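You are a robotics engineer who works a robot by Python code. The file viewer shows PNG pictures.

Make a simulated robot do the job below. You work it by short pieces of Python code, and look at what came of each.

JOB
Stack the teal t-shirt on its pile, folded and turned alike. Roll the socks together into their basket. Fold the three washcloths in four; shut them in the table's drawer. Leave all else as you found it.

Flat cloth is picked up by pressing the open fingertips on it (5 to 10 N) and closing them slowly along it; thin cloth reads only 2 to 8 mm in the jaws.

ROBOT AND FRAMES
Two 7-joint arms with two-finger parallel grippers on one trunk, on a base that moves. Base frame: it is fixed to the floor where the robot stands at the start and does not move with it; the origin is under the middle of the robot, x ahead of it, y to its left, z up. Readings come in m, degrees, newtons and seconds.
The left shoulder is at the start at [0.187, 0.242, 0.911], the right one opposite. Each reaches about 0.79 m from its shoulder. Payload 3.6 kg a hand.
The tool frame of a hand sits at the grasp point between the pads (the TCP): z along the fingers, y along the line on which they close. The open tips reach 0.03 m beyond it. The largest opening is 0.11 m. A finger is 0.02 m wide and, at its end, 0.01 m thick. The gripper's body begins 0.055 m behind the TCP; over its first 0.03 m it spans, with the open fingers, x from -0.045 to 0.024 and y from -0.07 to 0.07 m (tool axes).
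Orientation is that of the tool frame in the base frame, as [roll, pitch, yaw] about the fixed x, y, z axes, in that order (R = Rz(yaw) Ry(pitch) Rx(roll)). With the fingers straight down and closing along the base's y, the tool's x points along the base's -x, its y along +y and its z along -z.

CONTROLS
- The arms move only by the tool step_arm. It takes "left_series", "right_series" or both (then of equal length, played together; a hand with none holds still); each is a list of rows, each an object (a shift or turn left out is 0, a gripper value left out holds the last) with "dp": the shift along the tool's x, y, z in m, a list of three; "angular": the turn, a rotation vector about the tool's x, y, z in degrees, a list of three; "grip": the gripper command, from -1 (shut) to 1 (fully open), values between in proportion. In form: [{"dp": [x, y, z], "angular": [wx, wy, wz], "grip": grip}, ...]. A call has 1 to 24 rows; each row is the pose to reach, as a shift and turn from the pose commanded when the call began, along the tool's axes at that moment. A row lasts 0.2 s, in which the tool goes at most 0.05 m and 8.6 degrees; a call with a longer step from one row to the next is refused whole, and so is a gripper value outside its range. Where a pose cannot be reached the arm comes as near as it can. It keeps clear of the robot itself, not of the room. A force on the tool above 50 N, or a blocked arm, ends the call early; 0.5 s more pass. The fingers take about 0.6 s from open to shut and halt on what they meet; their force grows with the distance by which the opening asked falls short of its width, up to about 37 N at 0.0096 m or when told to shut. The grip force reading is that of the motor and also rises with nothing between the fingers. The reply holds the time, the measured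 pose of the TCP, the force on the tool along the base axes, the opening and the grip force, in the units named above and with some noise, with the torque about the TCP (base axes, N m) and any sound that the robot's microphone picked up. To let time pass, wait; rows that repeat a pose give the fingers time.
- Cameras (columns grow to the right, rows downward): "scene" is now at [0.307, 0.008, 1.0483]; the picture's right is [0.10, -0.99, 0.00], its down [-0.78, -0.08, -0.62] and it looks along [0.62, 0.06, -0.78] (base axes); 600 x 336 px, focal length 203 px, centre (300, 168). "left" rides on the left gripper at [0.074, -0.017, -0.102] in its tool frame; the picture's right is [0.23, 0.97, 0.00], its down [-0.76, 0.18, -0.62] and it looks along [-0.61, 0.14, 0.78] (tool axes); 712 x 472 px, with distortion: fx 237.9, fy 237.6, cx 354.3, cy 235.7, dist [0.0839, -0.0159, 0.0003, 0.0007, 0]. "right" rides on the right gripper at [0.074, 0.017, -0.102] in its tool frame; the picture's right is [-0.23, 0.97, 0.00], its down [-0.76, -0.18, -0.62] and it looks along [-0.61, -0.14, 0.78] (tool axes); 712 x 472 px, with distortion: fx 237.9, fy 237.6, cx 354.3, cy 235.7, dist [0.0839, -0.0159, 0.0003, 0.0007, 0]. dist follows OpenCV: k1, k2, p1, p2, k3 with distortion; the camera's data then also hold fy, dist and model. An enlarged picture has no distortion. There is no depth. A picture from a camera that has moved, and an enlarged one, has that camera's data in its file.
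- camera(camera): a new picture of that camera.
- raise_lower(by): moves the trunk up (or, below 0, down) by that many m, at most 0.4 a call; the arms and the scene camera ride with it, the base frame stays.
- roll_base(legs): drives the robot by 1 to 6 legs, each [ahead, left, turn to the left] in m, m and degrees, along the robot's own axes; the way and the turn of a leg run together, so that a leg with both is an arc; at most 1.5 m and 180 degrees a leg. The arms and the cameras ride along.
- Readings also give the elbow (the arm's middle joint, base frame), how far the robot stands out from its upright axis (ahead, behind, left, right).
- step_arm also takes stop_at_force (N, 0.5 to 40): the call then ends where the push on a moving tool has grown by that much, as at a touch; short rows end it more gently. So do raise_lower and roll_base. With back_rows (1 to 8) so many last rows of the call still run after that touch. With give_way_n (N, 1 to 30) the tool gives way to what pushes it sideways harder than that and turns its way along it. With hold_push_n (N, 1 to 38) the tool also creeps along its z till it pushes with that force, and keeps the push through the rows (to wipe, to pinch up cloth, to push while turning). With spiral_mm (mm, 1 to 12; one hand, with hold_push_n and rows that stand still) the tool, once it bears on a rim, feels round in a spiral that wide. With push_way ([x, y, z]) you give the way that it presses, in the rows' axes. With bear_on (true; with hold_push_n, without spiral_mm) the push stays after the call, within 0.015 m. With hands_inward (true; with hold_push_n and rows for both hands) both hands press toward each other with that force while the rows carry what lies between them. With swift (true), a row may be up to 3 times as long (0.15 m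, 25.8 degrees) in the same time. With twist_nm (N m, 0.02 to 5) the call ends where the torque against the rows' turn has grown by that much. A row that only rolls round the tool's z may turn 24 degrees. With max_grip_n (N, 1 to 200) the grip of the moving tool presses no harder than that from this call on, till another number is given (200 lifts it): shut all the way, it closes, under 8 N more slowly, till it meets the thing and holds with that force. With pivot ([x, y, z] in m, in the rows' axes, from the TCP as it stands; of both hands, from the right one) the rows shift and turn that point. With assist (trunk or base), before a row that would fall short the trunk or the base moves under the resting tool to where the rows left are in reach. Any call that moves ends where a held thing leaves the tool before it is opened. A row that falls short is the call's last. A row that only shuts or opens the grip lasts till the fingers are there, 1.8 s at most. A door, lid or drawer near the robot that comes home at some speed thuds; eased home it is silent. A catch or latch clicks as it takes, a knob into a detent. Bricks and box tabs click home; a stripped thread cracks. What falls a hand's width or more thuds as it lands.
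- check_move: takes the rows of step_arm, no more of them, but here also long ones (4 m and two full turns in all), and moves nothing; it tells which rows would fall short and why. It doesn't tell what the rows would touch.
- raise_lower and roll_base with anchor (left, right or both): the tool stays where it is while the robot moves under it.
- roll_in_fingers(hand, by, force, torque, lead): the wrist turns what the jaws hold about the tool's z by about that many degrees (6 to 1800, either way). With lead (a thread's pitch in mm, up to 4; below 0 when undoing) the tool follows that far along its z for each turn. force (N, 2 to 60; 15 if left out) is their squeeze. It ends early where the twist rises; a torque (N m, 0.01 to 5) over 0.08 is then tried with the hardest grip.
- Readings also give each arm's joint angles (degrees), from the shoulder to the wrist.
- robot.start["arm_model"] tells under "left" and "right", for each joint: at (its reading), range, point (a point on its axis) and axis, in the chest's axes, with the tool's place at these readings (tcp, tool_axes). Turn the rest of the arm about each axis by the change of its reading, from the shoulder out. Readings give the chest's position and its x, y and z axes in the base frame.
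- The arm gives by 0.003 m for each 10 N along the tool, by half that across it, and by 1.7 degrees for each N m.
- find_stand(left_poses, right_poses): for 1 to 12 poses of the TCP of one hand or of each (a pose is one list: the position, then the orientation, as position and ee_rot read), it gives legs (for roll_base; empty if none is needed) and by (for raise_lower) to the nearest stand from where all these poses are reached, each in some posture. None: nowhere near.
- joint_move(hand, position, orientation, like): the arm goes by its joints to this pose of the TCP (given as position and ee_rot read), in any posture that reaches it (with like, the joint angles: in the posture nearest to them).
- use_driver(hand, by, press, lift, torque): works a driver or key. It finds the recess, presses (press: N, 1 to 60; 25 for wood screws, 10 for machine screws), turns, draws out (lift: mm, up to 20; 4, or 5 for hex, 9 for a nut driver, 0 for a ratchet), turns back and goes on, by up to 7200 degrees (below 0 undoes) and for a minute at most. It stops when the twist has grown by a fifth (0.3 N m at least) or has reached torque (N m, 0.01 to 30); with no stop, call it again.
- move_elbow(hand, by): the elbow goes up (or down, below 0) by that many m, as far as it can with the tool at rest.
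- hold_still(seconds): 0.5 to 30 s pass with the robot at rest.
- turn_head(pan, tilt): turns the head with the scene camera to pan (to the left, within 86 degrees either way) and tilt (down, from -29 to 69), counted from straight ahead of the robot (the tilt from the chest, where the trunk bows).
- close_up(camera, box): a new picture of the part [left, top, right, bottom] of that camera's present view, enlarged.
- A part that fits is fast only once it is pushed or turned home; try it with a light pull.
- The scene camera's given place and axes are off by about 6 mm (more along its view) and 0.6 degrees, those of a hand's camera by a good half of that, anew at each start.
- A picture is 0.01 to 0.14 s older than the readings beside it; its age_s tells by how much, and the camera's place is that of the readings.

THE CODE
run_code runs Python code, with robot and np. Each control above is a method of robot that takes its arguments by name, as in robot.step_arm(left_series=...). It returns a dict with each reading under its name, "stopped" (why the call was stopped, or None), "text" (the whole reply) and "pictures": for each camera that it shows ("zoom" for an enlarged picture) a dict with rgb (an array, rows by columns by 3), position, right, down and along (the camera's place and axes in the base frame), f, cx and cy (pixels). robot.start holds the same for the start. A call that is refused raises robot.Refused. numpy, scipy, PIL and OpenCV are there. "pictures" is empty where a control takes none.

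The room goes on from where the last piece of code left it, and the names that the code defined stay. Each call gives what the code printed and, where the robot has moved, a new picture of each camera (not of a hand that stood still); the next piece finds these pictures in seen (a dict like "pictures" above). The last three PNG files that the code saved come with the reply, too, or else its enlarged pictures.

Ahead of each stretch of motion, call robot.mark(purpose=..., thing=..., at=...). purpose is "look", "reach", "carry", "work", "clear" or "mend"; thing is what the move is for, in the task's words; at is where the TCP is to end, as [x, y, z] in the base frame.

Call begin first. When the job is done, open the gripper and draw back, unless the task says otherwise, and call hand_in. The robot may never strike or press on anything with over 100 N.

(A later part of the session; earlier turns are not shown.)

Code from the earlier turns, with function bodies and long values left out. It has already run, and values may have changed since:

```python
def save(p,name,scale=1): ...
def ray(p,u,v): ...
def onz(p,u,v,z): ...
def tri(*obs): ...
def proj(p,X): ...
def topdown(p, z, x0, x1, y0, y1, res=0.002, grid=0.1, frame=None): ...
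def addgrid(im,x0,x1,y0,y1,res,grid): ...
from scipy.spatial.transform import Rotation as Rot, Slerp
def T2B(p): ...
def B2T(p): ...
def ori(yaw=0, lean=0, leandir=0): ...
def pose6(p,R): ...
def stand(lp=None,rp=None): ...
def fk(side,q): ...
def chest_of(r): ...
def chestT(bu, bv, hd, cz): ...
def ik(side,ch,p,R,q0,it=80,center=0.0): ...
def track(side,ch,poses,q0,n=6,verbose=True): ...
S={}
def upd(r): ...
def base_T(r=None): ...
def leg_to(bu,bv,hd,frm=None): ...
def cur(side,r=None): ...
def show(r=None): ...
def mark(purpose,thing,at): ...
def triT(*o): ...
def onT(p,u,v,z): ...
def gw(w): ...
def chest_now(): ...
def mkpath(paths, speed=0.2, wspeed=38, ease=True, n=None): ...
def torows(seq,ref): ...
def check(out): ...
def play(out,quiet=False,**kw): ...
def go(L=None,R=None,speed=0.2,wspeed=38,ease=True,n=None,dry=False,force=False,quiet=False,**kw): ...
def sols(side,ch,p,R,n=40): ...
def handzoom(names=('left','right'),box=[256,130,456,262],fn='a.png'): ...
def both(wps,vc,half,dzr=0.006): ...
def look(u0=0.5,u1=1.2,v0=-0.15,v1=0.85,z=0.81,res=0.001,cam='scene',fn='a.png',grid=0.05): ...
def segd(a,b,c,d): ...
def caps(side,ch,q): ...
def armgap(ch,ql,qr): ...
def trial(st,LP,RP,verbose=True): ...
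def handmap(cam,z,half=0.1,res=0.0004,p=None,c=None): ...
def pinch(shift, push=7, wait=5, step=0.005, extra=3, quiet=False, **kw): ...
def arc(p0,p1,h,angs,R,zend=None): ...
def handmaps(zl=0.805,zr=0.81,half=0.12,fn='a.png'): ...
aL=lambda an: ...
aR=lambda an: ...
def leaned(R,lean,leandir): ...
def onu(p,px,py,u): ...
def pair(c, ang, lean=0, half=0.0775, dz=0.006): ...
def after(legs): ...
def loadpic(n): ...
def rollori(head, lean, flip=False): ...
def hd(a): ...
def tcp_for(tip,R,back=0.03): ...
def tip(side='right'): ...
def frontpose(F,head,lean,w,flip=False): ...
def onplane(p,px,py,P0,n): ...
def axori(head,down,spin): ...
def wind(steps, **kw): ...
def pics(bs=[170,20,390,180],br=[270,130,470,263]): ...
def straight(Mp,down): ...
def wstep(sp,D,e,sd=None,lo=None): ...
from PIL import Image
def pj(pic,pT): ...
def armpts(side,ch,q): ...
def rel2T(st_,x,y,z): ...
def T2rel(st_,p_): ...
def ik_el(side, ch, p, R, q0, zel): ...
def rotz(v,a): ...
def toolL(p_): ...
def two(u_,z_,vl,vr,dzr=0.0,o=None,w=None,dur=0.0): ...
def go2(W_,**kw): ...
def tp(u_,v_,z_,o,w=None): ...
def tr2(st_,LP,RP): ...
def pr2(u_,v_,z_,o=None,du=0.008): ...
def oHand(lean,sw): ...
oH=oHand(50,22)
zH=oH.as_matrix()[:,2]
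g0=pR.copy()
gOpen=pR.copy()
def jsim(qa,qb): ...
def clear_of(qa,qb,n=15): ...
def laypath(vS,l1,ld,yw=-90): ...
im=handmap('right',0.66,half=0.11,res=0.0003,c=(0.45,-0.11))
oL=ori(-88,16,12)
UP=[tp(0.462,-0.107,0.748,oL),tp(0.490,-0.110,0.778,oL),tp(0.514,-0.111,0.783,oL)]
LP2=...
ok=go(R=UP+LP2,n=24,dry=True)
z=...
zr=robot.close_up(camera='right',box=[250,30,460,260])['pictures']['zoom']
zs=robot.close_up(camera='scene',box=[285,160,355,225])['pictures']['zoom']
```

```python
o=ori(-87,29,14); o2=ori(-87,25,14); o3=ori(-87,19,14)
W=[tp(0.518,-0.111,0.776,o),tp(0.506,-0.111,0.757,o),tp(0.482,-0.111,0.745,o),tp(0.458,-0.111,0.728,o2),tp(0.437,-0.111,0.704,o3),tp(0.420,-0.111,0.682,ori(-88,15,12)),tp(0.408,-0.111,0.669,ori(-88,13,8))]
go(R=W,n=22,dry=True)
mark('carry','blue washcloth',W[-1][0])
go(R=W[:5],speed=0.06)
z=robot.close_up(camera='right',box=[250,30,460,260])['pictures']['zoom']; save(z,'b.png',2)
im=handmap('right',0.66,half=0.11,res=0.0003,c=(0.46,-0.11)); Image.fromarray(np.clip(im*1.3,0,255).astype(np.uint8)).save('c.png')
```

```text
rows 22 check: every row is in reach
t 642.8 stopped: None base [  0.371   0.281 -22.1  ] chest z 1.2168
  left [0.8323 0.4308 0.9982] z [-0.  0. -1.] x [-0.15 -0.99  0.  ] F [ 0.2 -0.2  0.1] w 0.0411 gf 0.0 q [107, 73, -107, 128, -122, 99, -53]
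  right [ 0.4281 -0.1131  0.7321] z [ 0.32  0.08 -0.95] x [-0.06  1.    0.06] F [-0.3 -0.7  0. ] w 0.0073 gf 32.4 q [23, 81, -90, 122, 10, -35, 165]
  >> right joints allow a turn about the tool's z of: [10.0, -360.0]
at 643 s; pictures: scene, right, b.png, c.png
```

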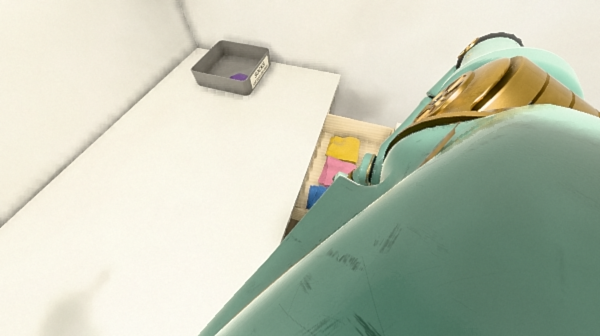

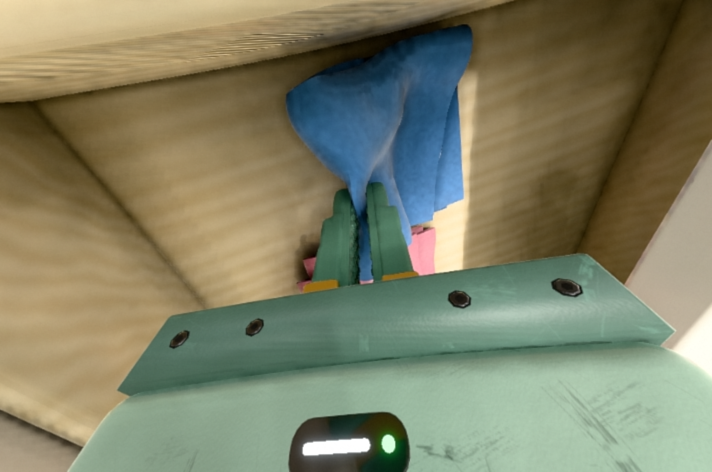

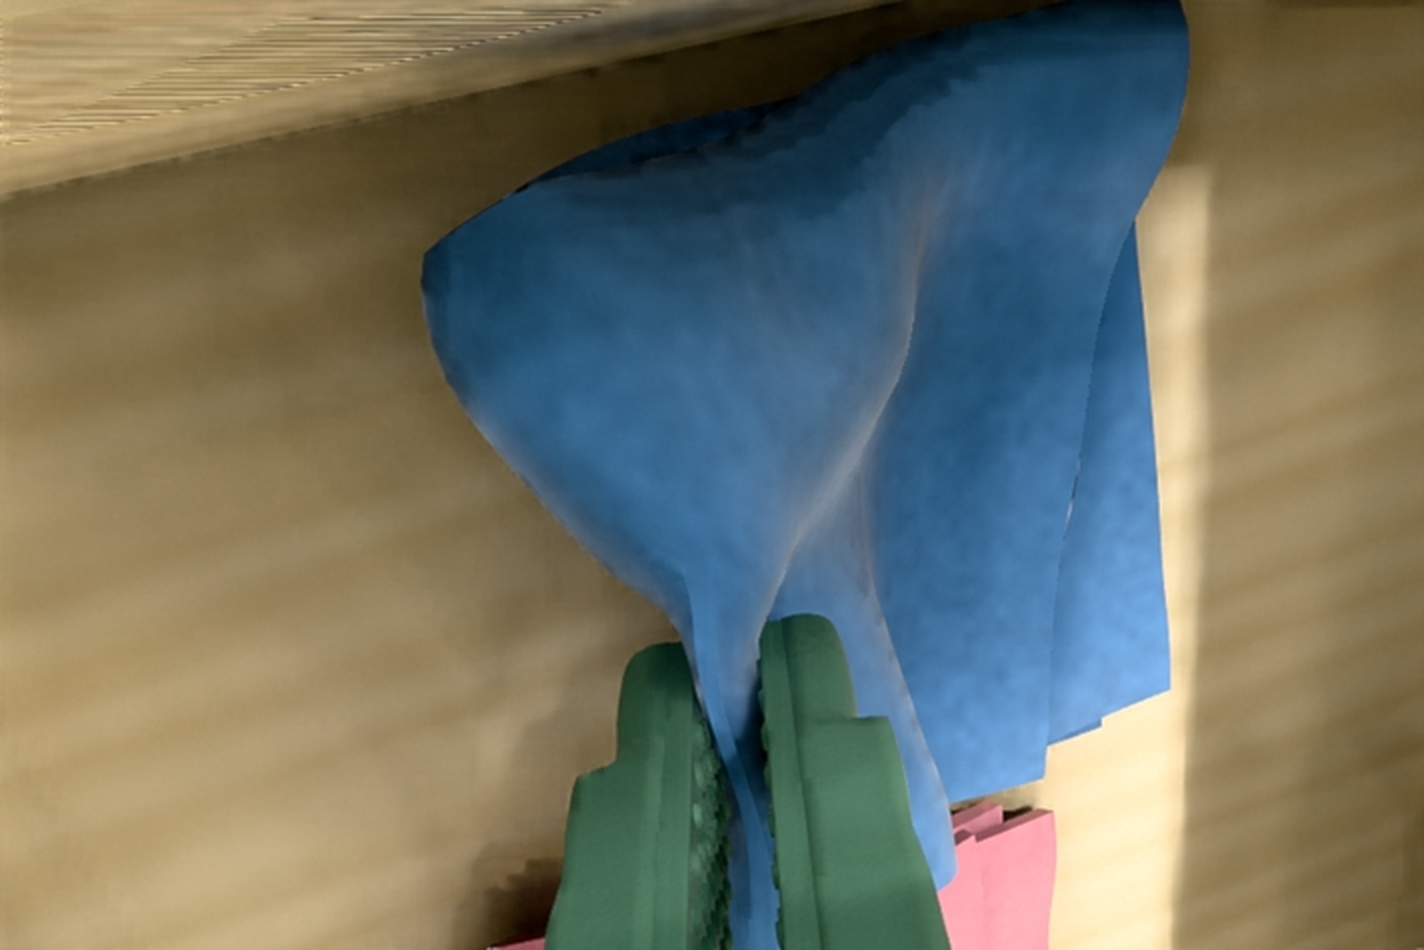

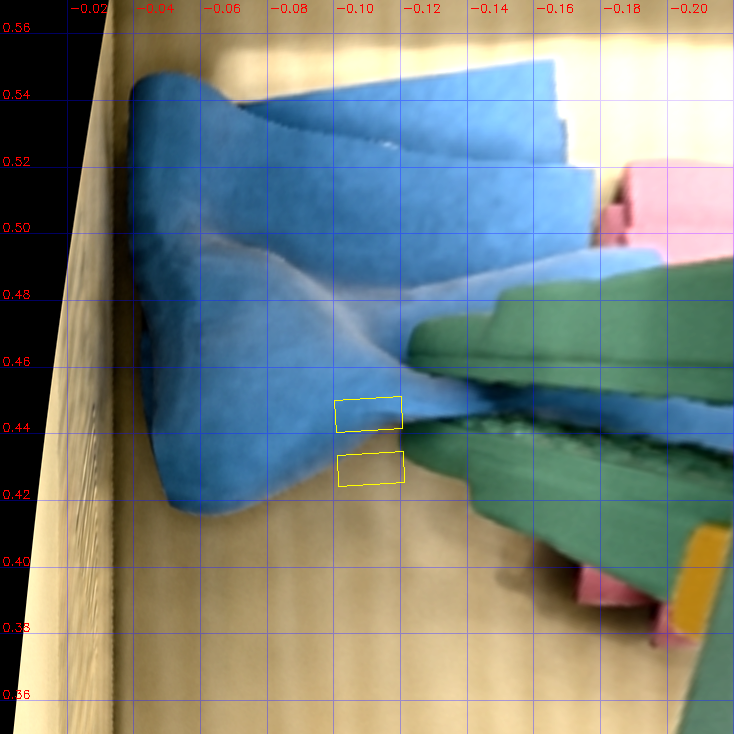

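```python
go(R=[tp(0.424,-0.111,0.683,ori(-88,16,12)),tp(0.415,-0.111,0.670,ori(-88,14,8))],speed=0.05,quiet=True)
p0,R_=cur('right')
mark('clear','blue washcloth',(0.41,-0.135,0.80))
go(R=[(p0+np.array([-0.016,0,0.0]),R_,0.044)],n=4,quiet=True)
go(R=[(p0+np.array([-0.018,0,0.03]),R_,0.044),((0.41,-0.125,0.80),ori(-84,5,10),0.044)],speed=0.08)
im=handmap('right',0.664,half=0.13,res=0.0004,c=(0.45,-0.14))
Image.fromarray(np.clip(im*1.2,0,255).astype(np.uint8)).save('a.png')
p=robot.camera(camera='right')['pictures']['right']
save(p,'b.png',2)
```

```text
t 647.2 stopped: None base [  0.371   0.281 -22.1  ] chest z 1.2168
  left [0.8322 0.4309 0.9982] z [-0.  0. -1.] x [-0.15 -0.99  0.  ] F [ 0.2 -0.2  0.2] w 0.0411 gf 0.1 q [107, 73, -107, 128, -122, 99, -53]
  right [ 0.4109 -0.125   0.8   ] z [ 0.09  0.02 -1.  ] x [-0.1   0.99  0.01] F [-0.3 -0.5  0.2] w 0.0444 gf 0.1 q [28, 90, -85, 136, 45, -55, 146]
  >> right joints allow a turn about the tool's z of: [20.0, -310.0]
at 647 s; pictures: scene, right, a.png, b.png
```

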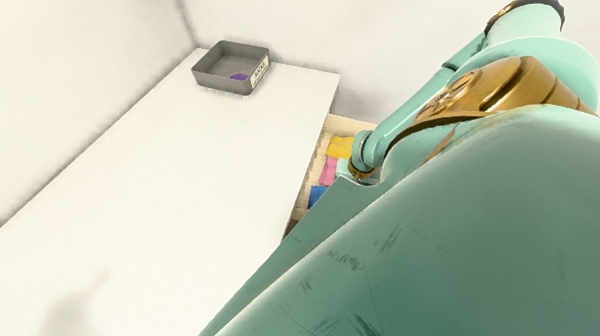

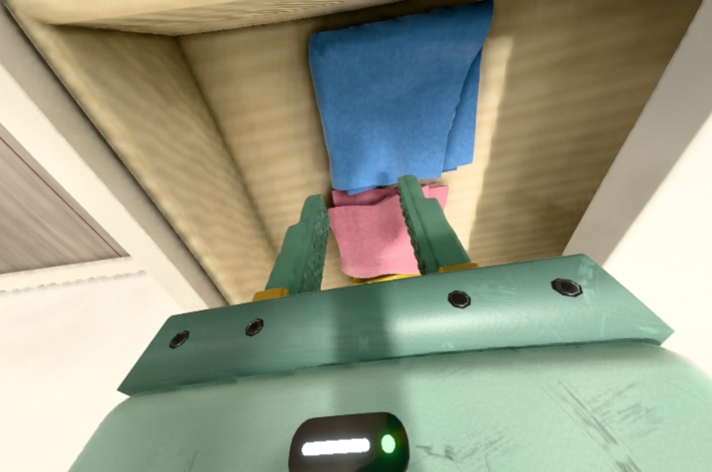

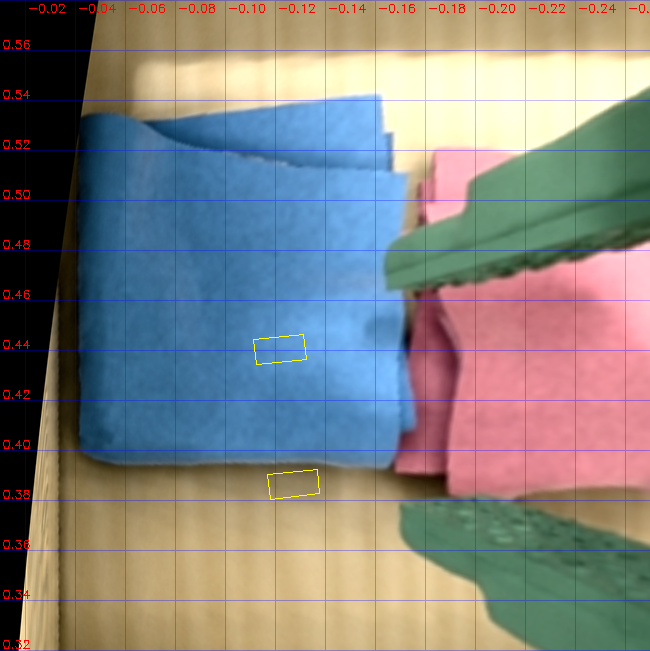

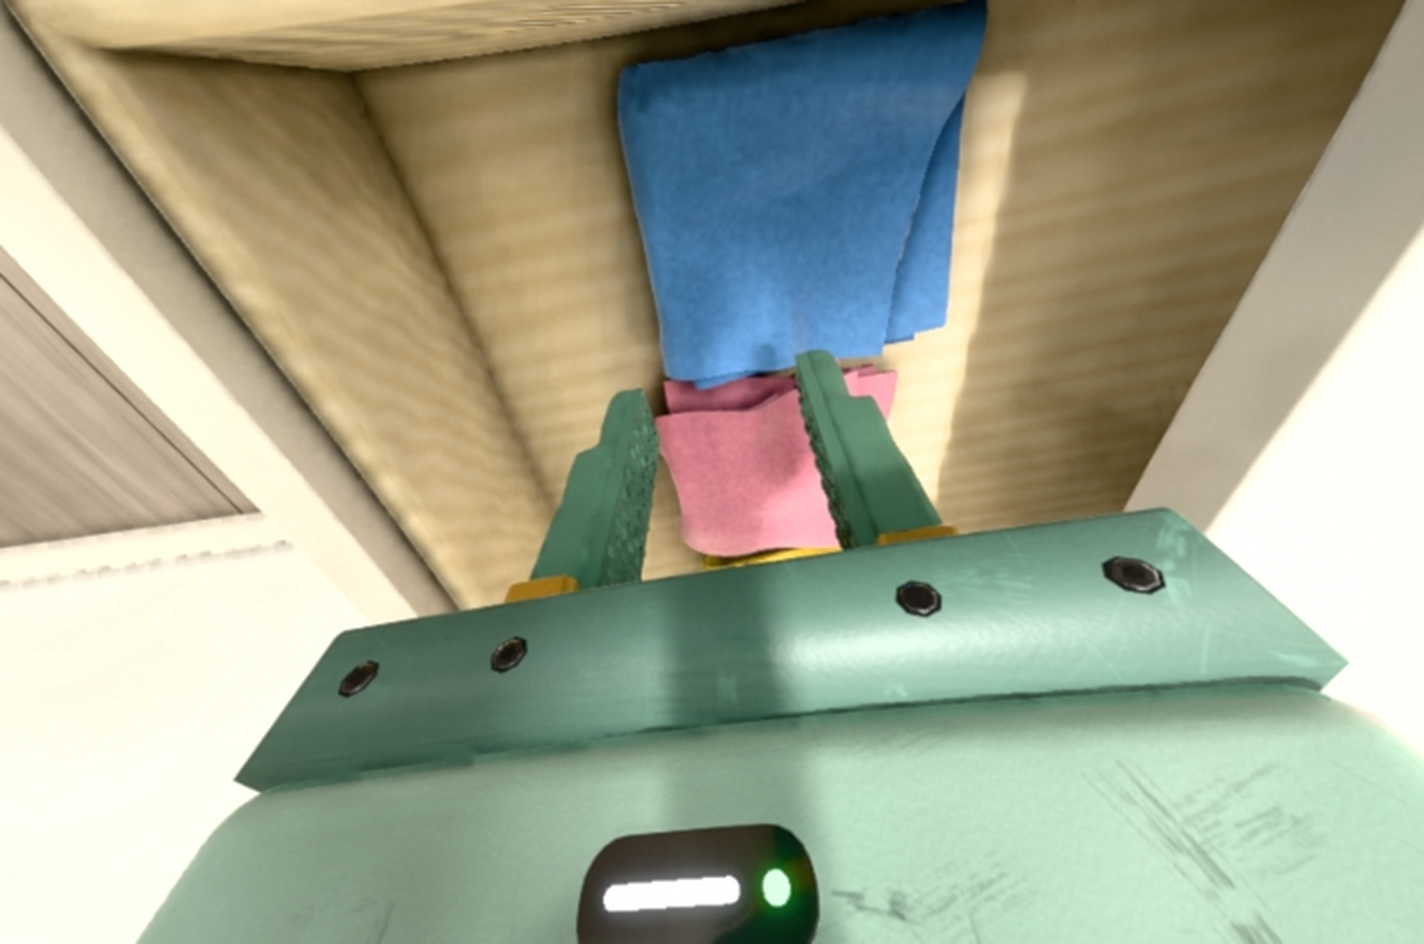

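```python
print(np.round(oH.as_matrix(),2), gOpen, g0, zH)
print(np.round(cur('right')[1].as_matrix(),2))
print((oH*cur('right')[1].inv()).magnitude()*57.3)
```

```text
[[-0.29 -0.64  0.71]
 [-0.93  0.   -0.37]
 [ 0.24 -0.77 -0.6 ]] [ 0.21313738 -0.23894901  0.7135    ] [ 0.50894974 -0.23688861  0.7168    ] [ 0.71026404 -0.37460659 -0.59598229]
[[-0.1   0.99  0.09]
 [ 0.99  0.1   0.02]
 [ 0.01  0.09 -1.  ]]
166.6887761281981
at 647 s; pictures: none, as the robot has not moved
```

```python
def oH2(lean,sw): return ori(-90,lean,0)*Rot.from_rotvec([0,np.radians(-sw),0])
ch_=chest_now(); q0=np.array(S['r']['right_joint angles'],float)
bar=gOpen+0.017*zH; print('bar',bar)
for lean,sw in ((50,22),(50,0),(40,10),(40,22),(45,-10)):
    R_=oH2(lean,sw); z_=R_.apply([0,0,1]); g=bar-0.017*z_
    W=[((0.37,-0.19,0.85),ori(-88,15,-20),0.035),((0.25,-0.24,0.85),oH2(lean*0.75,sw),0.03),(g-0.06*z_+np.array([0,0,0.02]),R_,0.027),(g,R_,0.027),(g+np.array([0.15,0,0]),R_,0.027),(g+np.array([0.296,0,0]),R_,0.027)]
    print('---',lean,sw,z_.round(2))
    q,w=track('right',ch_,[(a,b) for a,b,_ in W],q0,verbose=True)
    go(R=W,n=24,dry=True)
```

```text
bar [ 0.22521187 -0.24531732  0.7033683 ]
--- 50 22 [ 0.71 -0.37 -0.6 ]
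right [ 0.37 -0.19  0.85] err 0.000 [  50.  111. -108.  138.   31.  -35.  140.] elb [ 0.16 -0.23  1.27]
right [ 0.25 -0.24  0.85] err 0.000 [  87.  145. -144.  119.   41.   10.   75.] elb [ 0.04 -0.06  1.23]
right [ 0.17 -0.22  0.77] err 0.090 [  97.  145. -144.   92.  -25.   41.  126.] elb [ 0.04 -0.06  1.19]
right [ 0.21 -0.24  0.71] err 0.105 [ 116.  145. -144.   80.  -50.   48.  140.] elb [ 0.06 -0.07  1.11]
right [ 0.36 -0.24  0.71] err 0.119 [ 121.  145. -144.   98.  -65.   36.  163.] elb [ 0.07 -0.07  1.09]
right [ 0.51 -0.24  0.71] err 0.179 [ 143.  145. -144.   90.  -84.   54.  163.] elb [ 0.12 -0.09  1.02]
rows 24 check: right hand would fall short: row 10, 11, 12, 13, 14, 15, 16, 17, 18, 19, 20, 21, 22, 23, 24 (row 10: joint 2, 3 at its end (1 is at the shoulder); short by 0.033 m and 3.0 degrees; another posture of the arm reaches the last pose; with assist the robot looks for a place from which the rows are in reach)
--- 50 0 [ 0.77  0.   -0.64]
right [ 0.37 -0.19  0.85] err 0.000 [  50.  111. -108.  138.   31.  -35.  140.] elb [ 0.16 -0.23  1.27]
right [ 0.25 -0.24  0.85] err 0.000 [  30.  110. -121.  108.   48.   51.   72.] elb [ 0.18 -0.23  1.29]
right [ 0.17 -0.25  0.77] err 0.000 [-24.  78. -90.  69.  41.  98.  58.] elb [ 0.18 -0.23  1.14]
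right [ 0.21 -0.25  0.71] err 0.000 [-20.  72. -82.  64.  42.  84.  66.] elb [ 0.18 -0.22  1.1 ]
right [ 0.36 -0.25  0.71] err 0.000 [ -8.  79. -74.  85.  55.  54.  69.] elb [ 0.21 -0.24  1.13]
right [ 0.51 -0.25  0.71] err 0.000 [  4.  73. -63.  89.  67.  25.  71.] elb [ 0.24 -0.24  1.1 ]
rows 24 check: right hand would fall short: row 12, 13, 14, 15, 16, 17, 18, 19, 20, 21, 22, 23, 24 (row 12: joint 2, 3 at its end (1 is at the shoulder); short by 0.013 m and 1.0 degrees; another posture of the arm reaches the last pose; with assist the robot looks for a place from which the rows are in reach)
--- 40 10 [ 0.63 -0.17 -0.75]
right [ 0.37 -0.19  0.85] err 0.000 [  50.  111. -108.  138.   31.  -35.  140.] elb [ 0.16 -0.23  1.27]
right [ 0.25 -0.24  0.85] err 0.000 [  70.  131. -137.  118.   36.   11.   92.] elb [ 0.08 -0.14  1.28]
right [ 0.18 -0.23  0.78] err 0.000 [-19.  86. -95.  91.  62.  85.  45.] elb [ 0.2  -0.25  1.17]
right [ 0.21 -0.24  0.72] err 0.000 [-18.  78. -85.  82.  66.  71.  52.] elb [ 0.19 -0.23  1.13]
right [ 0.36 -0.24  0.72] err 0.000 [ -7.  82. -73.  98.  88.  45.  42.] elb [ 0.21 -0.25  1.14]
right [ 0.51 -0.24  0.72] err 0.000 [ 15.  75. -74. 100. 129.  29.  11.] elb [ 0.25 -0.25  1.11]
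rows 24 check: right hand would fall short: row 11, 12, 13, 14, 15, 16, 17, 18, 19, 20, 21, 22, 23, 24 (row 11: joint 2, 3 at its end (1 is at the shoulder); short by 0.017 m and 2.0 degrees; another posture of the arm reaches the last pose; with assist the robot looks for a place from which the rows are in reach)
--- 40 22 [ 0.6  -0.37 -0.71]
right [ 0.37 -0.19  0.85] err 0.000 [  50.  111. -108.  138.   31.  -35.  140.] elb [ 0.16 -0.23  1.27]
right [ 0.25 -0.24  0.85] err 0.000 [  87.  146. -141.  123.    7.   -4.  115.] elb [ 0.04 -0.05  1.24]
right [ 0.18 -0.22  0.78] err 0.064 [  94.  146. -144.  101.  -25.   25.  132.] elb [ 0.03 -0.05  1.21]
right [ 0.22 -0.24  0.72] err 0.086 [ 112.  146. -144.   91.  -60.   34.  156.] elb [ 0.05 -0.06  1.13]
right [ 0.37 -0.24  0.72] err 0.112 [ 123.  146. -144.   96.  -74.   37.  165.] elb [ 0.07 -0.06  1.08]
right [ 0.51 -0.24  0.72] err 0.176 [ 149.  146. -144.   87.  -98.   60.  165.] elb [ 0.14 -0.09  1.  ]
rows 24 check: right hand would fall short: row 10, 11, 12, 13, 14, 15, 16, 17, 18, 19, 20, 21, 22, 23, 24 (row 10: joint 2, 3 at its end (1 is at the shoulder); short by 0.032 m and 3.0 degrees; another posture of the arm reaches the last pose; with assist the robot looks for a place from which the rows are in reach)
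--- 45 -10 [ 0.7   0.17 -0.7 ]
right [ 0.37 -0.19  0.85] err 0.000 [  50.  111. -108.  138.   31.  -35.  140.] elb [ 0.16 -0.23  1.27]
right [ 0.25 -0.24  0.85] err 0.000 [   5.  108. -100.  104.   38.   54.   84.] elb [ 0.22 -0.25  1.28]
right [ 0.17 -0.26  0.78] err 0.000 [-21.  82. -89.  66.  32.  91.  70.] elb [ 0.19 -0.24  1.15]
right [ 0.21 -0.25  0.72] err 0.000 [-17.  74. -82.  62.  31.  79.  79.] elb [ 0.19 -0.23  1.11]
right [ 0.36 -0.25  0.72] err 0.000 [ -4.  80. -73.  82.  36.  48.  91.] elb [ 0.22 -0.25  1.13]
right [ 0.51 -0.25  0.72] err 0.000 [ 20.  75. -77.  85.  30.  23. 113.] elb [ 0.25 -0.25  1.11]
rows 24 check: every row is in reach
at 647 s; pictures: scene
```

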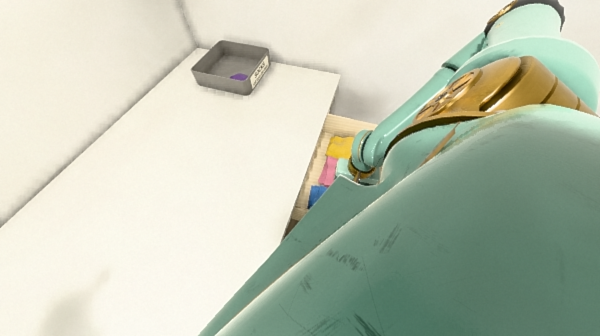

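```python
oK=oH2(47,-10); zK=oK.apply([0,0,1]); gK=np.array([bar[0],-0.242,bar[2]])-0.016*zK
W=[((0.37,-0.195,0.85),ori(-88,15,-5),0.035),((0.255,-0.245,0.85),oH2(35,-10),0.03),(gK-0.062*zK+np.array([0,0,0.018]),oK,0.027),(gK-0.04*zK,oK,0.027)]
Wall=W+[(gK,oK,0.027),(gK+np.array([0.15,0,0]),oK,0.027),(gK+np.array([0.30,0,0]),oK,0.027)]
ok=go(R=Wall,n=24,dry=True); ok2=go(R=W,speed=0.15,dry=True)
print(gK,zK)
if ok and ok2:
    mark('reach','drawer handle',gK)
    go(R=W,speed=0.15)
    p=robot.camera(camera='right')['pictures']['right']
    save(p,'b.png',2)
```

```text
rows 24 check: every row is in reach
rows 14 check: every row is in reach
[ 0.21368798 -0.24477837  0.7141145 ] [ 0.7202428   0.17364818 -0.67163727]
t 650.7 stopped: None base [  0.371   0.281 -22.1  ] chest z 1.2165
  left [0.8322 0.4308 0.9982] z [-0.  0. -1.] x [-0.15 -0.99  0.  ] F [ 0.4 -0.4  0.1] w 0.0411 gf 0.1 q [107, 73, -107, 128, -122, 99, -53]
  right [ 0.1849 -0.2511  0.7419] z [ 0.72  0.18 -0.67] x [-0.13  0.98  0.12] F [-0.6 -1.1  0.2] w 0.0274 gf 0.0 q [12, 73, -132, 60, 42, 100, 64]
  >> right joints allow a turn about the tool's z of: [110.0, -240.0]
at 651 s; pictures: scene, right, b.png
```

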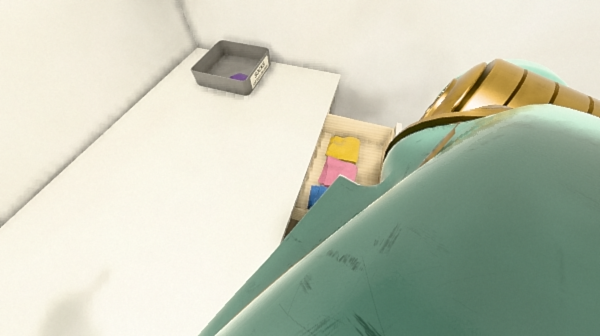

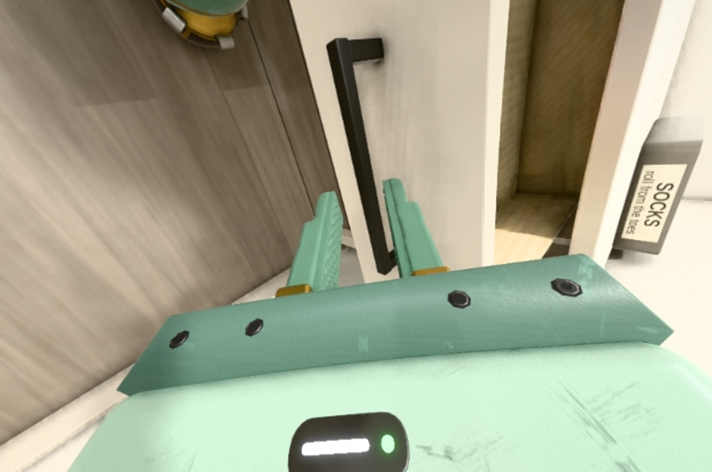

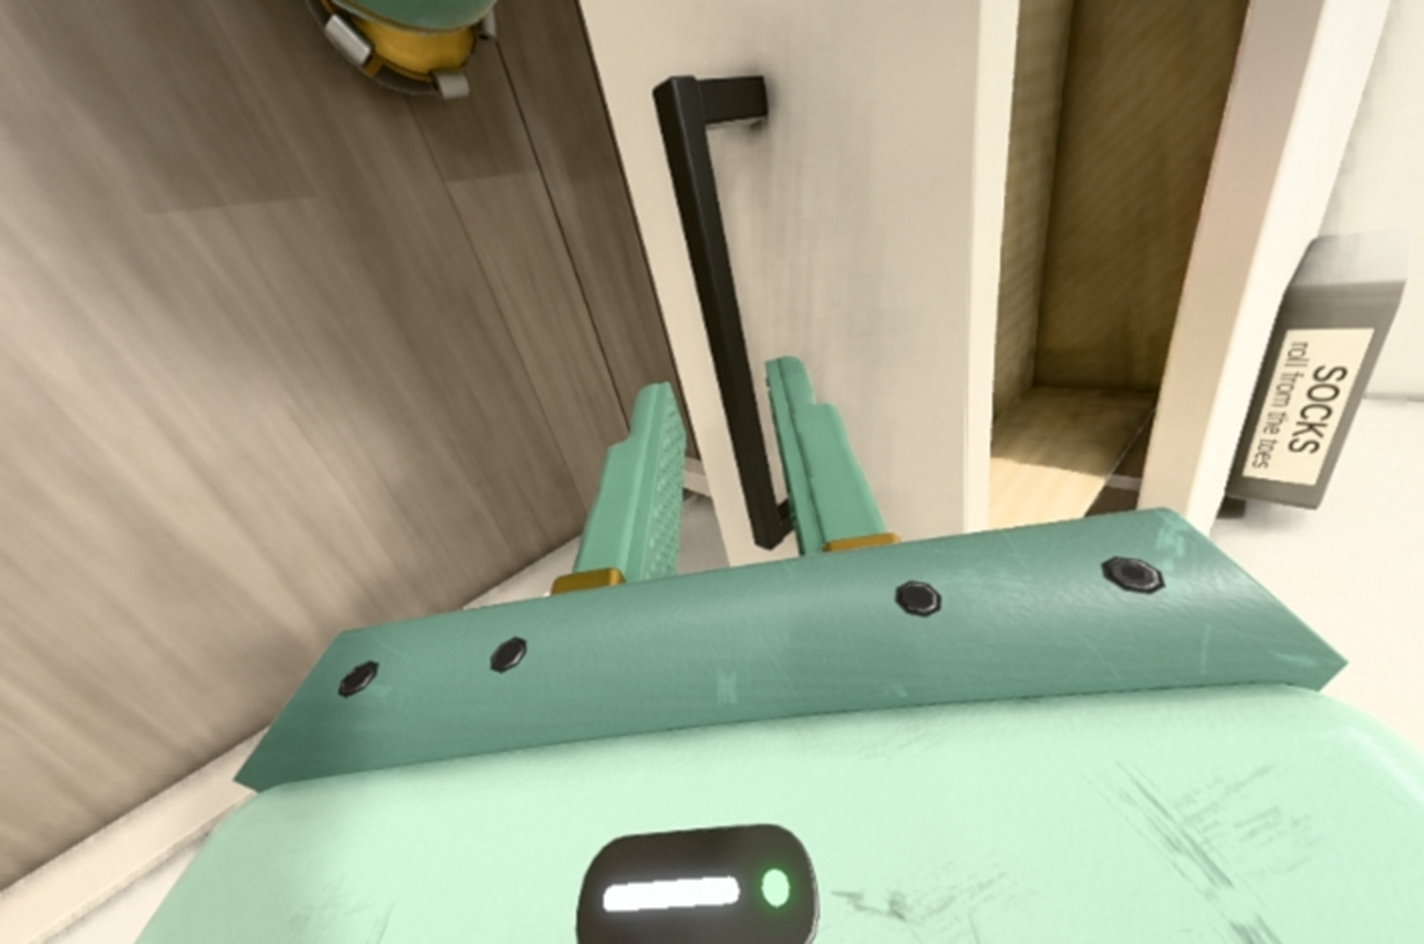

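```python
pc,Rc=cur('right')
def ray(p,px,py):
    a=onT(p,px,py,0.6); b=onT(p,px,py,0.7); return np.array(a),np.array(b)
def intool(px,py,zt):
    a,b=ray(p,px,py); A=Rc.inv().apply(a-pc); B=Rc.inv().apply(b-pc); t=(zt-A[2])/(B[2]-A[2]); return A+t*(B-A)
print('tips',intool(333.5,192,0.03).round(4),intool(384,180,0.03).round(4))
for px in ((338,48),(355,130),(367,185),(384,268)):
    a,b=ray(p,*px); 
    t=(bar[2]-a[2])/(b[2]-a[2]); P=a+t*(b-a); print(px,P.round(4),Rc.inv().apply(P-pc).round(4))
# post foot on the panel
for zz in (0.7034,):
    print('post foot',onT(p,382,49,zz).round(4))
```

```text
Traceback (most recent call last):
  File "code237", line 3, in ray
    a=onT(p,px,py,0.6); b=onT(p,px,py,0.7); return np.array(a),np.array(b)
  File "code14", line 6, in onT
    def onT(p,u,v,z): return B2T(onz(p,u,v,z)).round(4)
                                 ~~~^^^^^^^^^
  File "code4", line 12, in onz
    o,d=ray(p,u,v); return o+d*(z-o[2])/d[2]
        ~~~^^^^^^^
  File "code237", line 3, in ray
    a=onT(p,px,py,0.6); b=onT(p,px,py,0.7); return np.array(a),np.array(b)
RecursionError: maximum recursion depth exceeded
at 651 s; pictures: none, as the robot has not moved
```

```python
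import linecache, ast
src=''.join(linecache.getlines('code4'))
node=[n for n in ast.parse(src).body if isinstance(n,ast.FunctionDef) and n.name=='ray']
if node:
    exec(ast.get_source_segment(src,node[0]),globals()); print(ast.get_source_segment(src,node[0]))
else: print(src)
def ray2(px,py): return np.array(onT(p,px,py,0.6)),np.array(onT(p,px,py,0.7))
def intool(px,py,zt):
    a,b=ray2(px,py); A=Rc.inv().apply(a-pc); B=Rc.inv().apply(b-pc); t=(zt-A[2])/(B[2]-A[2]); return A+t*(B-A)
print('tips',intool(333.5,192,0.03).round(4),intool(384,180,0.03).round(4))
for px in ((338,48),(355,130),(367,185),(384,268)):
    P=np.array(onT(p,px[0],px[1],bar[2])); print(px,P.round(4),Rc.inv().apply(P-pc).round(4))
print('post foot',onT(p,382,49,0.7034))
```

```text
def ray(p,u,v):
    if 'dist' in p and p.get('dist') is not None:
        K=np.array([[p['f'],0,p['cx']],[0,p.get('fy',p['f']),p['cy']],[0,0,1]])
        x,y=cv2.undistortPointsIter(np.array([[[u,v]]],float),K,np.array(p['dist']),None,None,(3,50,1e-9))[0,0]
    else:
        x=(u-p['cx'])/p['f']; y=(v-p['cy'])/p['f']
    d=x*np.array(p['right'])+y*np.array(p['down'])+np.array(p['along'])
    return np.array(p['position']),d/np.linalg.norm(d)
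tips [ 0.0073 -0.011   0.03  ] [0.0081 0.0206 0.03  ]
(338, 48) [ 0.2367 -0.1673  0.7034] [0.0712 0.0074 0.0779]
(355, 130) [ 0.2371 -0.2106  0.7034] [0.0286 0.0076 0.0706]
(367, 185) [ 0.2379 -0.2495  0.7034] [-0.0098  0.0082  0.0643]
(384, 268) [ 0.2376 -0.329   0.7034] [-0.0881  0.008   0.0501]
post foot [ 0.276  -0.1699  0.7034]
at 651 s; pictures: none, as the robot has not moved
```

```python
gK2=pc+Rc.apply([0,0.003,0.044])
mark('reach','drawer handle',gK2)
go(R=[(pc+Rc.apply([0,0.003,0.018]),oK,0.027),(gK2,oK,0.027)],speed=0.06)
go(R=[(gK2,oK,0.0)],n=3)
handzoom(('right',),[256,110,496,280],'c.png')
```

```text
t 652.3 stopped: None base [  0.371   0.281 -22.1  ] chest z 1.2171
  left [0.8322 0.4308 0.9983] z [ 0. -0. -1.] x [-0.15 -0.99 -0.  ] F [ 0.4 -0.4  0.1] w 0.0411 gf 0.1 q [107, 73, -107, 128, -122, 99, -53]
  right [ 0.2186 -0.2439  0.7144] z [ 0.72  0.18 -0.67] x [-0.13  0.98  0.12] F [-0.7 -1.1  0.1] w 0.0274 gf 0.1 q [11, 72, -123, 61, 42, 90, 69]
  >> right joints allow a turn about the tool's z of: [110.0, -250.0]
t 653.2 stopped: None base [  0.371   0.281 -22.   ] chest z 1.2171
  left [0.8322 0.4308 0.9983] z [ 0. -0. -1.] x [-0.15 -0.99 -0.  ] F [ 0.4 -0.5  0. ] w 0.0411 gf 0.0 q [107, 73, -107, 128, -122, 99, -53]
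  right [ 0.2182 -0.244   0.7147] z [ 0.72  0.17 -0.67] x [-0.13  0.99  0.11] F [ 0.1 -3.7  1.6] w 0.0138 gf 36.6 q [11, 72, -123, 61, 42, 91, 68]
  >> right joints allow a turn about the tool's z of: [110.0, -250.0]
at 653 s; pictures: scene, right, c.png
```

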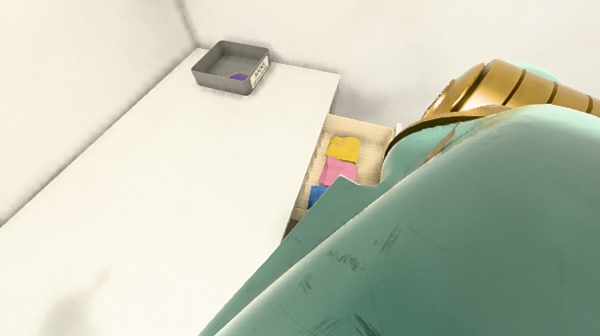

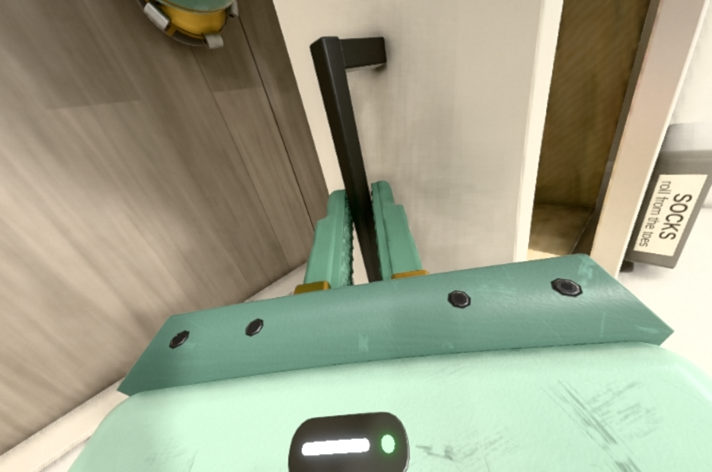

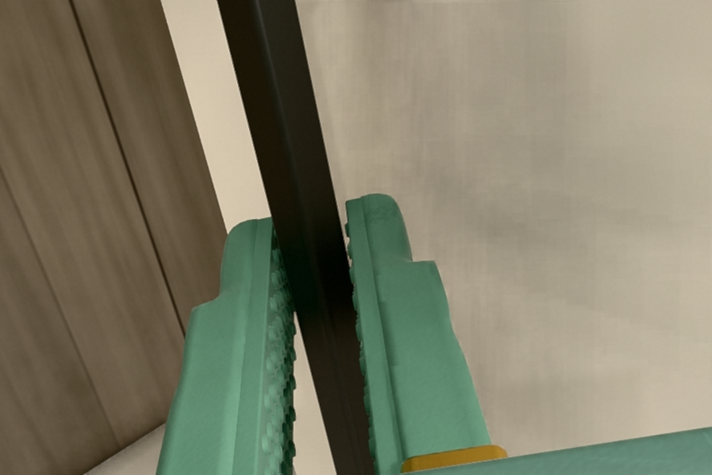

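```python
p1,R1=cur('right')
mark('work','drawer',p1+np.array([0.296,0.002,0]))
r=go(R=[(p1+np.array([0.275,0.0018,0]),R1,None)],speed=0.11,give_way_n=8)
print(S['r']['text'][-600:])
p=robot.camera(camera='right')['pictures']['right']
save(p,'b.png',2)
```

```text
t 656.4 stopped: None base [  0.371   0.281 -22.1  ] chest z 1.2169
  left [0.8312 0.4314 0.9988] z [ 0. -0. -1.] x [-0.15 -0.99 -0.  ] F [ 0.3 -0.3  0.3] w 0.0411 gf 0.1 q [107, 73, -107, 128, -122, 99, -53]
  right [ 0.4871 -0.2427  0.7186] z [ 0.73  0.17 -0.66] x [-0.13  0.99  0.11] F [-10.8  -0.8   6.5] w 0.0138 gf 37.1 q [41, 76, -109, 86, 50, 36, 91]
  >> right joints allow a turn about the tool's z of: [90.0, -340.0]
right_ee_rot: [131.8, -6.6, 121.3]
right_force: [-9.6, -5.1, 6.5]
right_wrist_torque: [0.2, 0.17, 0.11]
right_width: 0.0138
right_gripper_force: 37.1
right_joint angles: [40.9, 75.7, -109.0, 85.6, 49.9, 36.3, 91.2]
right_elbow: [0.3559, -0.129, 1.123]
right joints allow a turn about the tool's z of: [90.0, -340.0]
trunk travel left (down, up): [-0.33, 0.434]
robot x, y, heading: [0.2243, 0.4076, 1.9]
stands out: [0.43, 0.32, 0.6, 0.6]
chest position: [0.2678, 0.4054, 1.2169]
chest axes: [[0.9921, 0.032, -0.121], [-0.0322, 0.9995, -0.0001], [0.1209, 0.004, 0.9927]]
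head pan, tilt: [-50.0, 58.0]
at 656 s; pictures: scene, right, b.png
```

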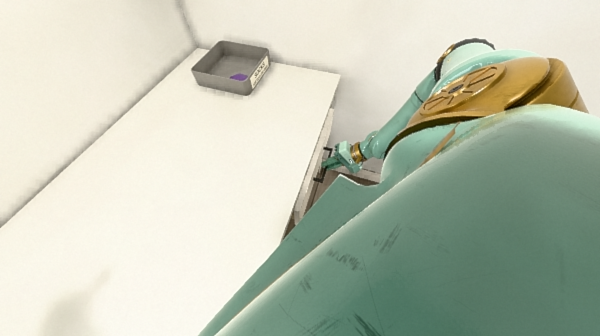

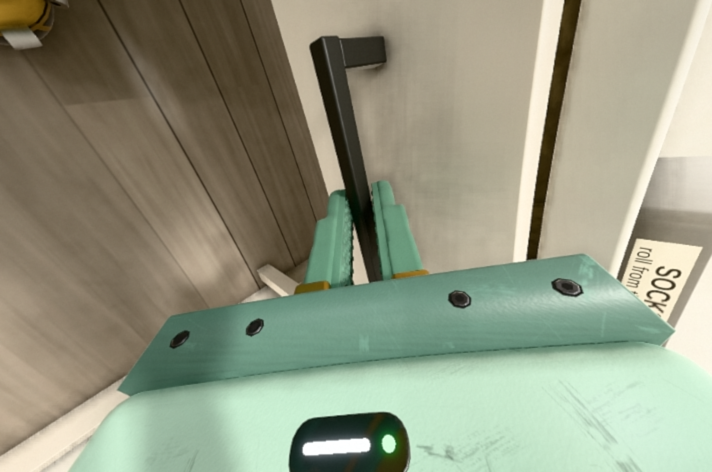

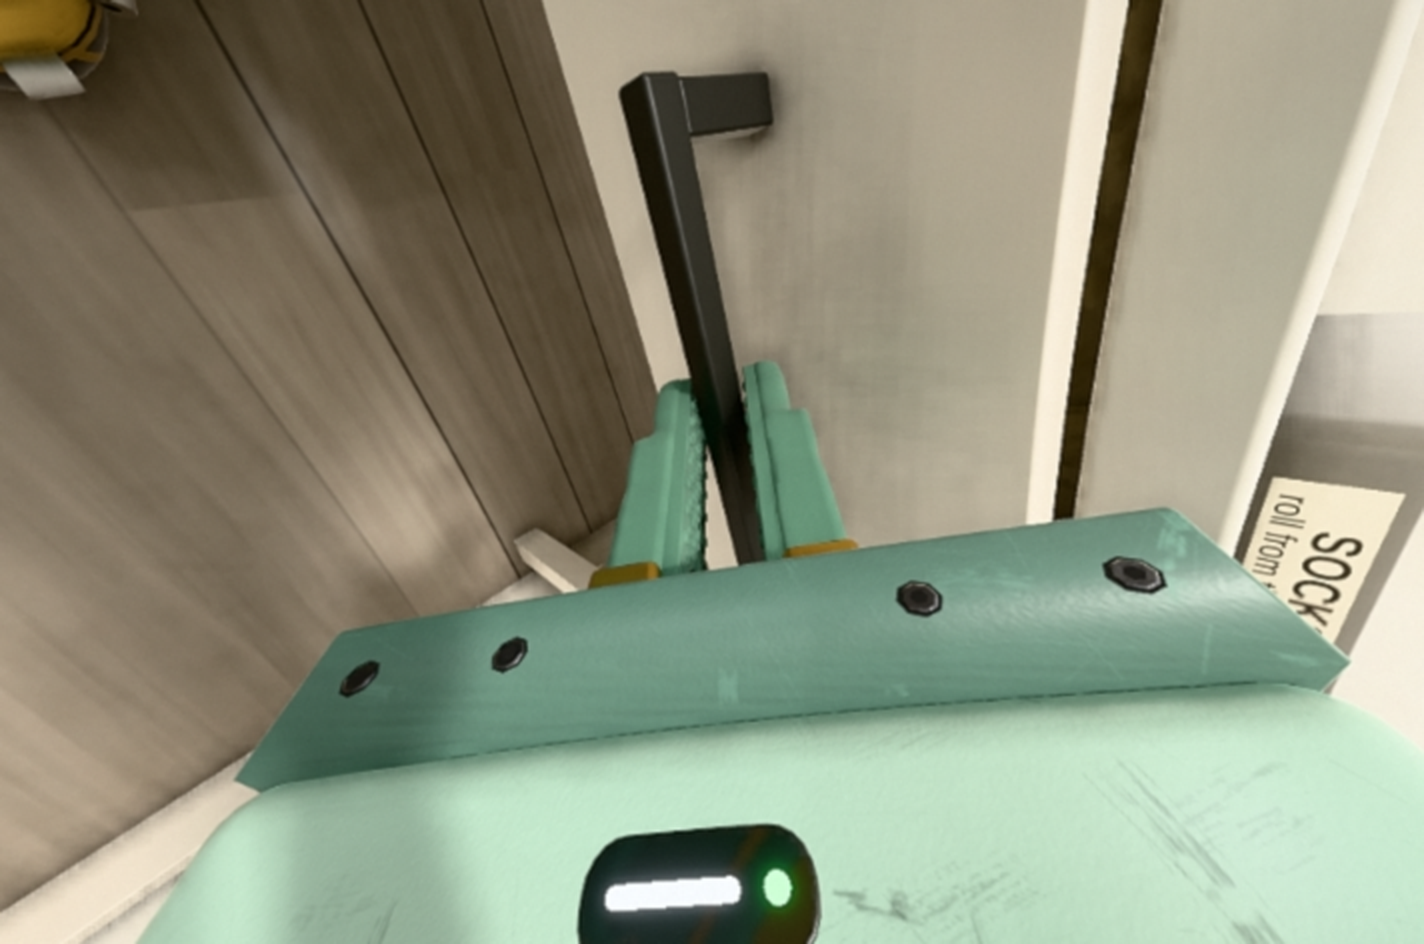

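```python
p2,R2=cur('right')
Rr=R2
rows=[{'dp':[float(x) for x in Rr.inv().apply(np.array([0.040,0,0.001])*f)],'angular':[0,0,0],'grip':-1} for f in np.linspace(0,1,11)[1:]]
r=upd(robot.step_arm(right_series=rows,stop_at_force=10)); show()
print(cur('right')[0]-p1)
p=robot.camera(camera='right')['pictures']['right']
save(p,'b.png',2)
```

```text
t 658.7 stopped: stopped in row 9 (right hand): the force on the tool changed by as much as was asked; the commanded pose now lies on the row's line, as far along as the tool got base [  0.371   0.281 -22.   ] chest z 1.217
  left [0.8316 0.4316 0.9988] z [ 0. -0. -1.] x [-0.15 -0.99 -0.  ] F [ 0.3 -0.3  0.1] w 0.0411 gf 0.0 q [107, 73, -107, 128, -122, 99, -53]
  right [ 0.5132 -0.2427  0.7187] z [ 0.73  0.17 -0.66] x [-0.13  0.98  0.12] F [-3.2  0.8  1. ] w 0.0138 gf 37.0 q [43, 74, -108, 85, 50, 33, 94]
  >> right joints allow a turn about the tool's z of: [90.0, -350.0]
  >> heard: click
  >> stopped in row 9 (right hand): the force on the tool changed by as much as was asked; the commanded pose now lies on the row's line, as far along as the tool got
[0.29504021 0.00130955 0.004     ]
at 659 s; pictures: scene, right, b.png
```

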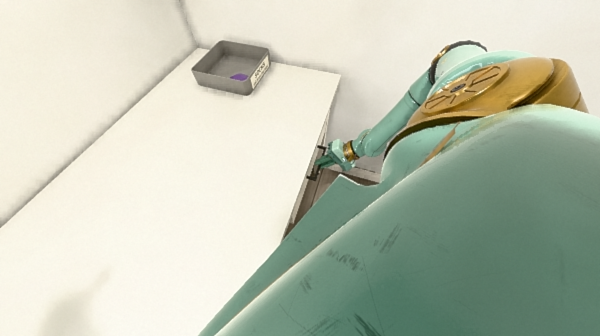

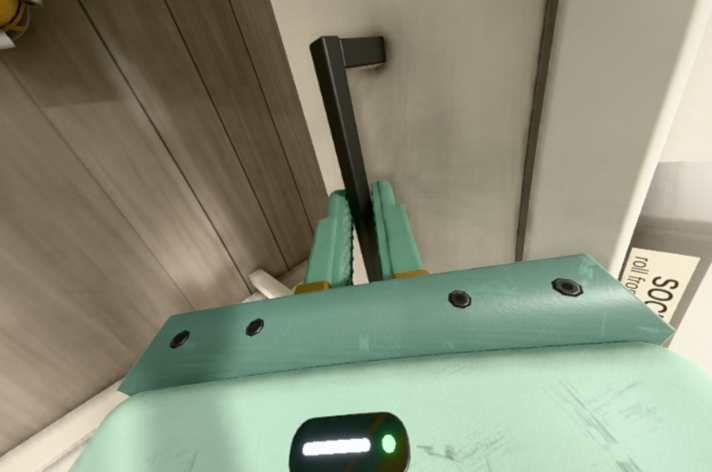

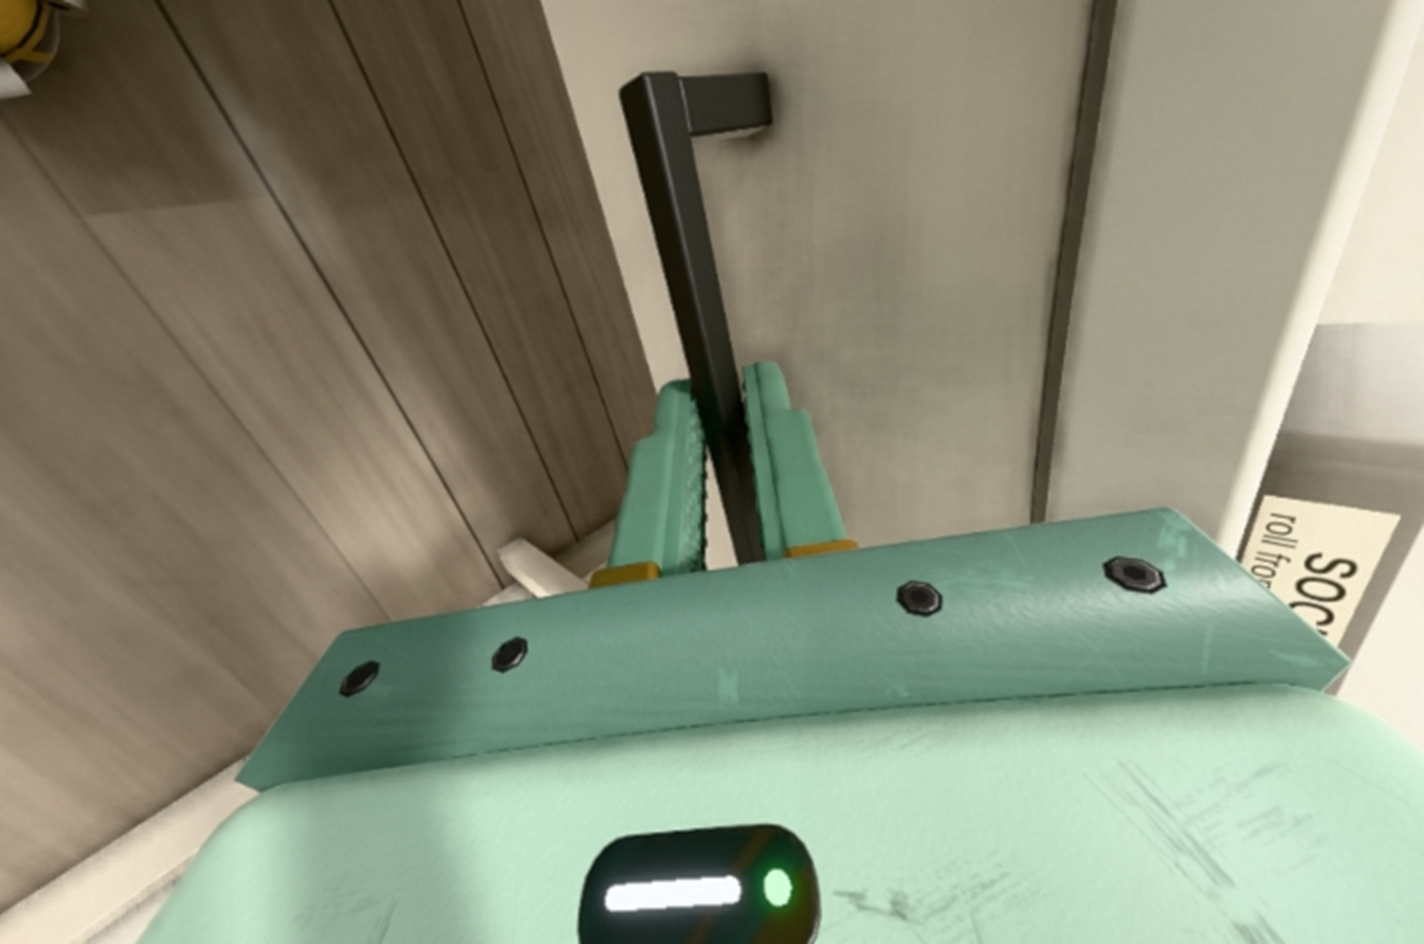

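```python
p3,R3=cur('right'); z3=R3.apply([0,0,1]); pl,Rl=cur('left')
end=p3-0.10*z3+np.array([-0.04,-0.01,0.03])
mark('clear','drawer handle',end)
go(R=[(p3,R3,0.027)],n=2,quiet=True)
go(R=[(p3-0.04*z3,R3,0.027),(p3-0.07*z3+np.array([-0.01,0,0.005]),R3,0.06),(end,R3,0.11)],L=[(pl,Rl,0.11)],speed=0.11)
z=robot.close_up(camera='scene',box=[180,25,290,105])['pictures']['zoom']; save(z,'a.png',1.5)
z=robot.close_up(camera='scene',box=[265,70,385,240])['pictures']['zoom']; save(z,'b.png',2)
```

```text
Traceback (most recent call last):
  File "code242", line 5, in <module>
    go(R=[(p3-0.04*z3,R3,0.027),(p3-0.07*z3+np.array([-0.01,0,0.005]),R3,0.06),(end,R3,0.11)],L=[(pl,Rl,0.11)],speed=0.11)
    ~~^^^^^^^^^^^^^^^^^^^^^^^^^^^^^^^^^^^^^^^^^^^^^^^^^^^^^^^^^^^^^^^^^^^^^^^^^^^^^^^^^^^^^^^^^^^^^^^^^^^^^^^^^^^^^^^^^^^^
  File "code15", line 52, in go
    out=mkpath({s:w for s,w in(('left',L),('right',R)) if w},speed,wspeed,ease,n)
  File "code15", line 28, in mkpath
    RR=Slerp(T,Rs)(ts); gg=np.interp(ts,T,gs)
       ~~~~~^^^^^^
ValueError: Expected number of rotations to be equal to number of timestamps given, got 2 rotations and 4 timestamps.
at 660 s; pictures: scene, right
```

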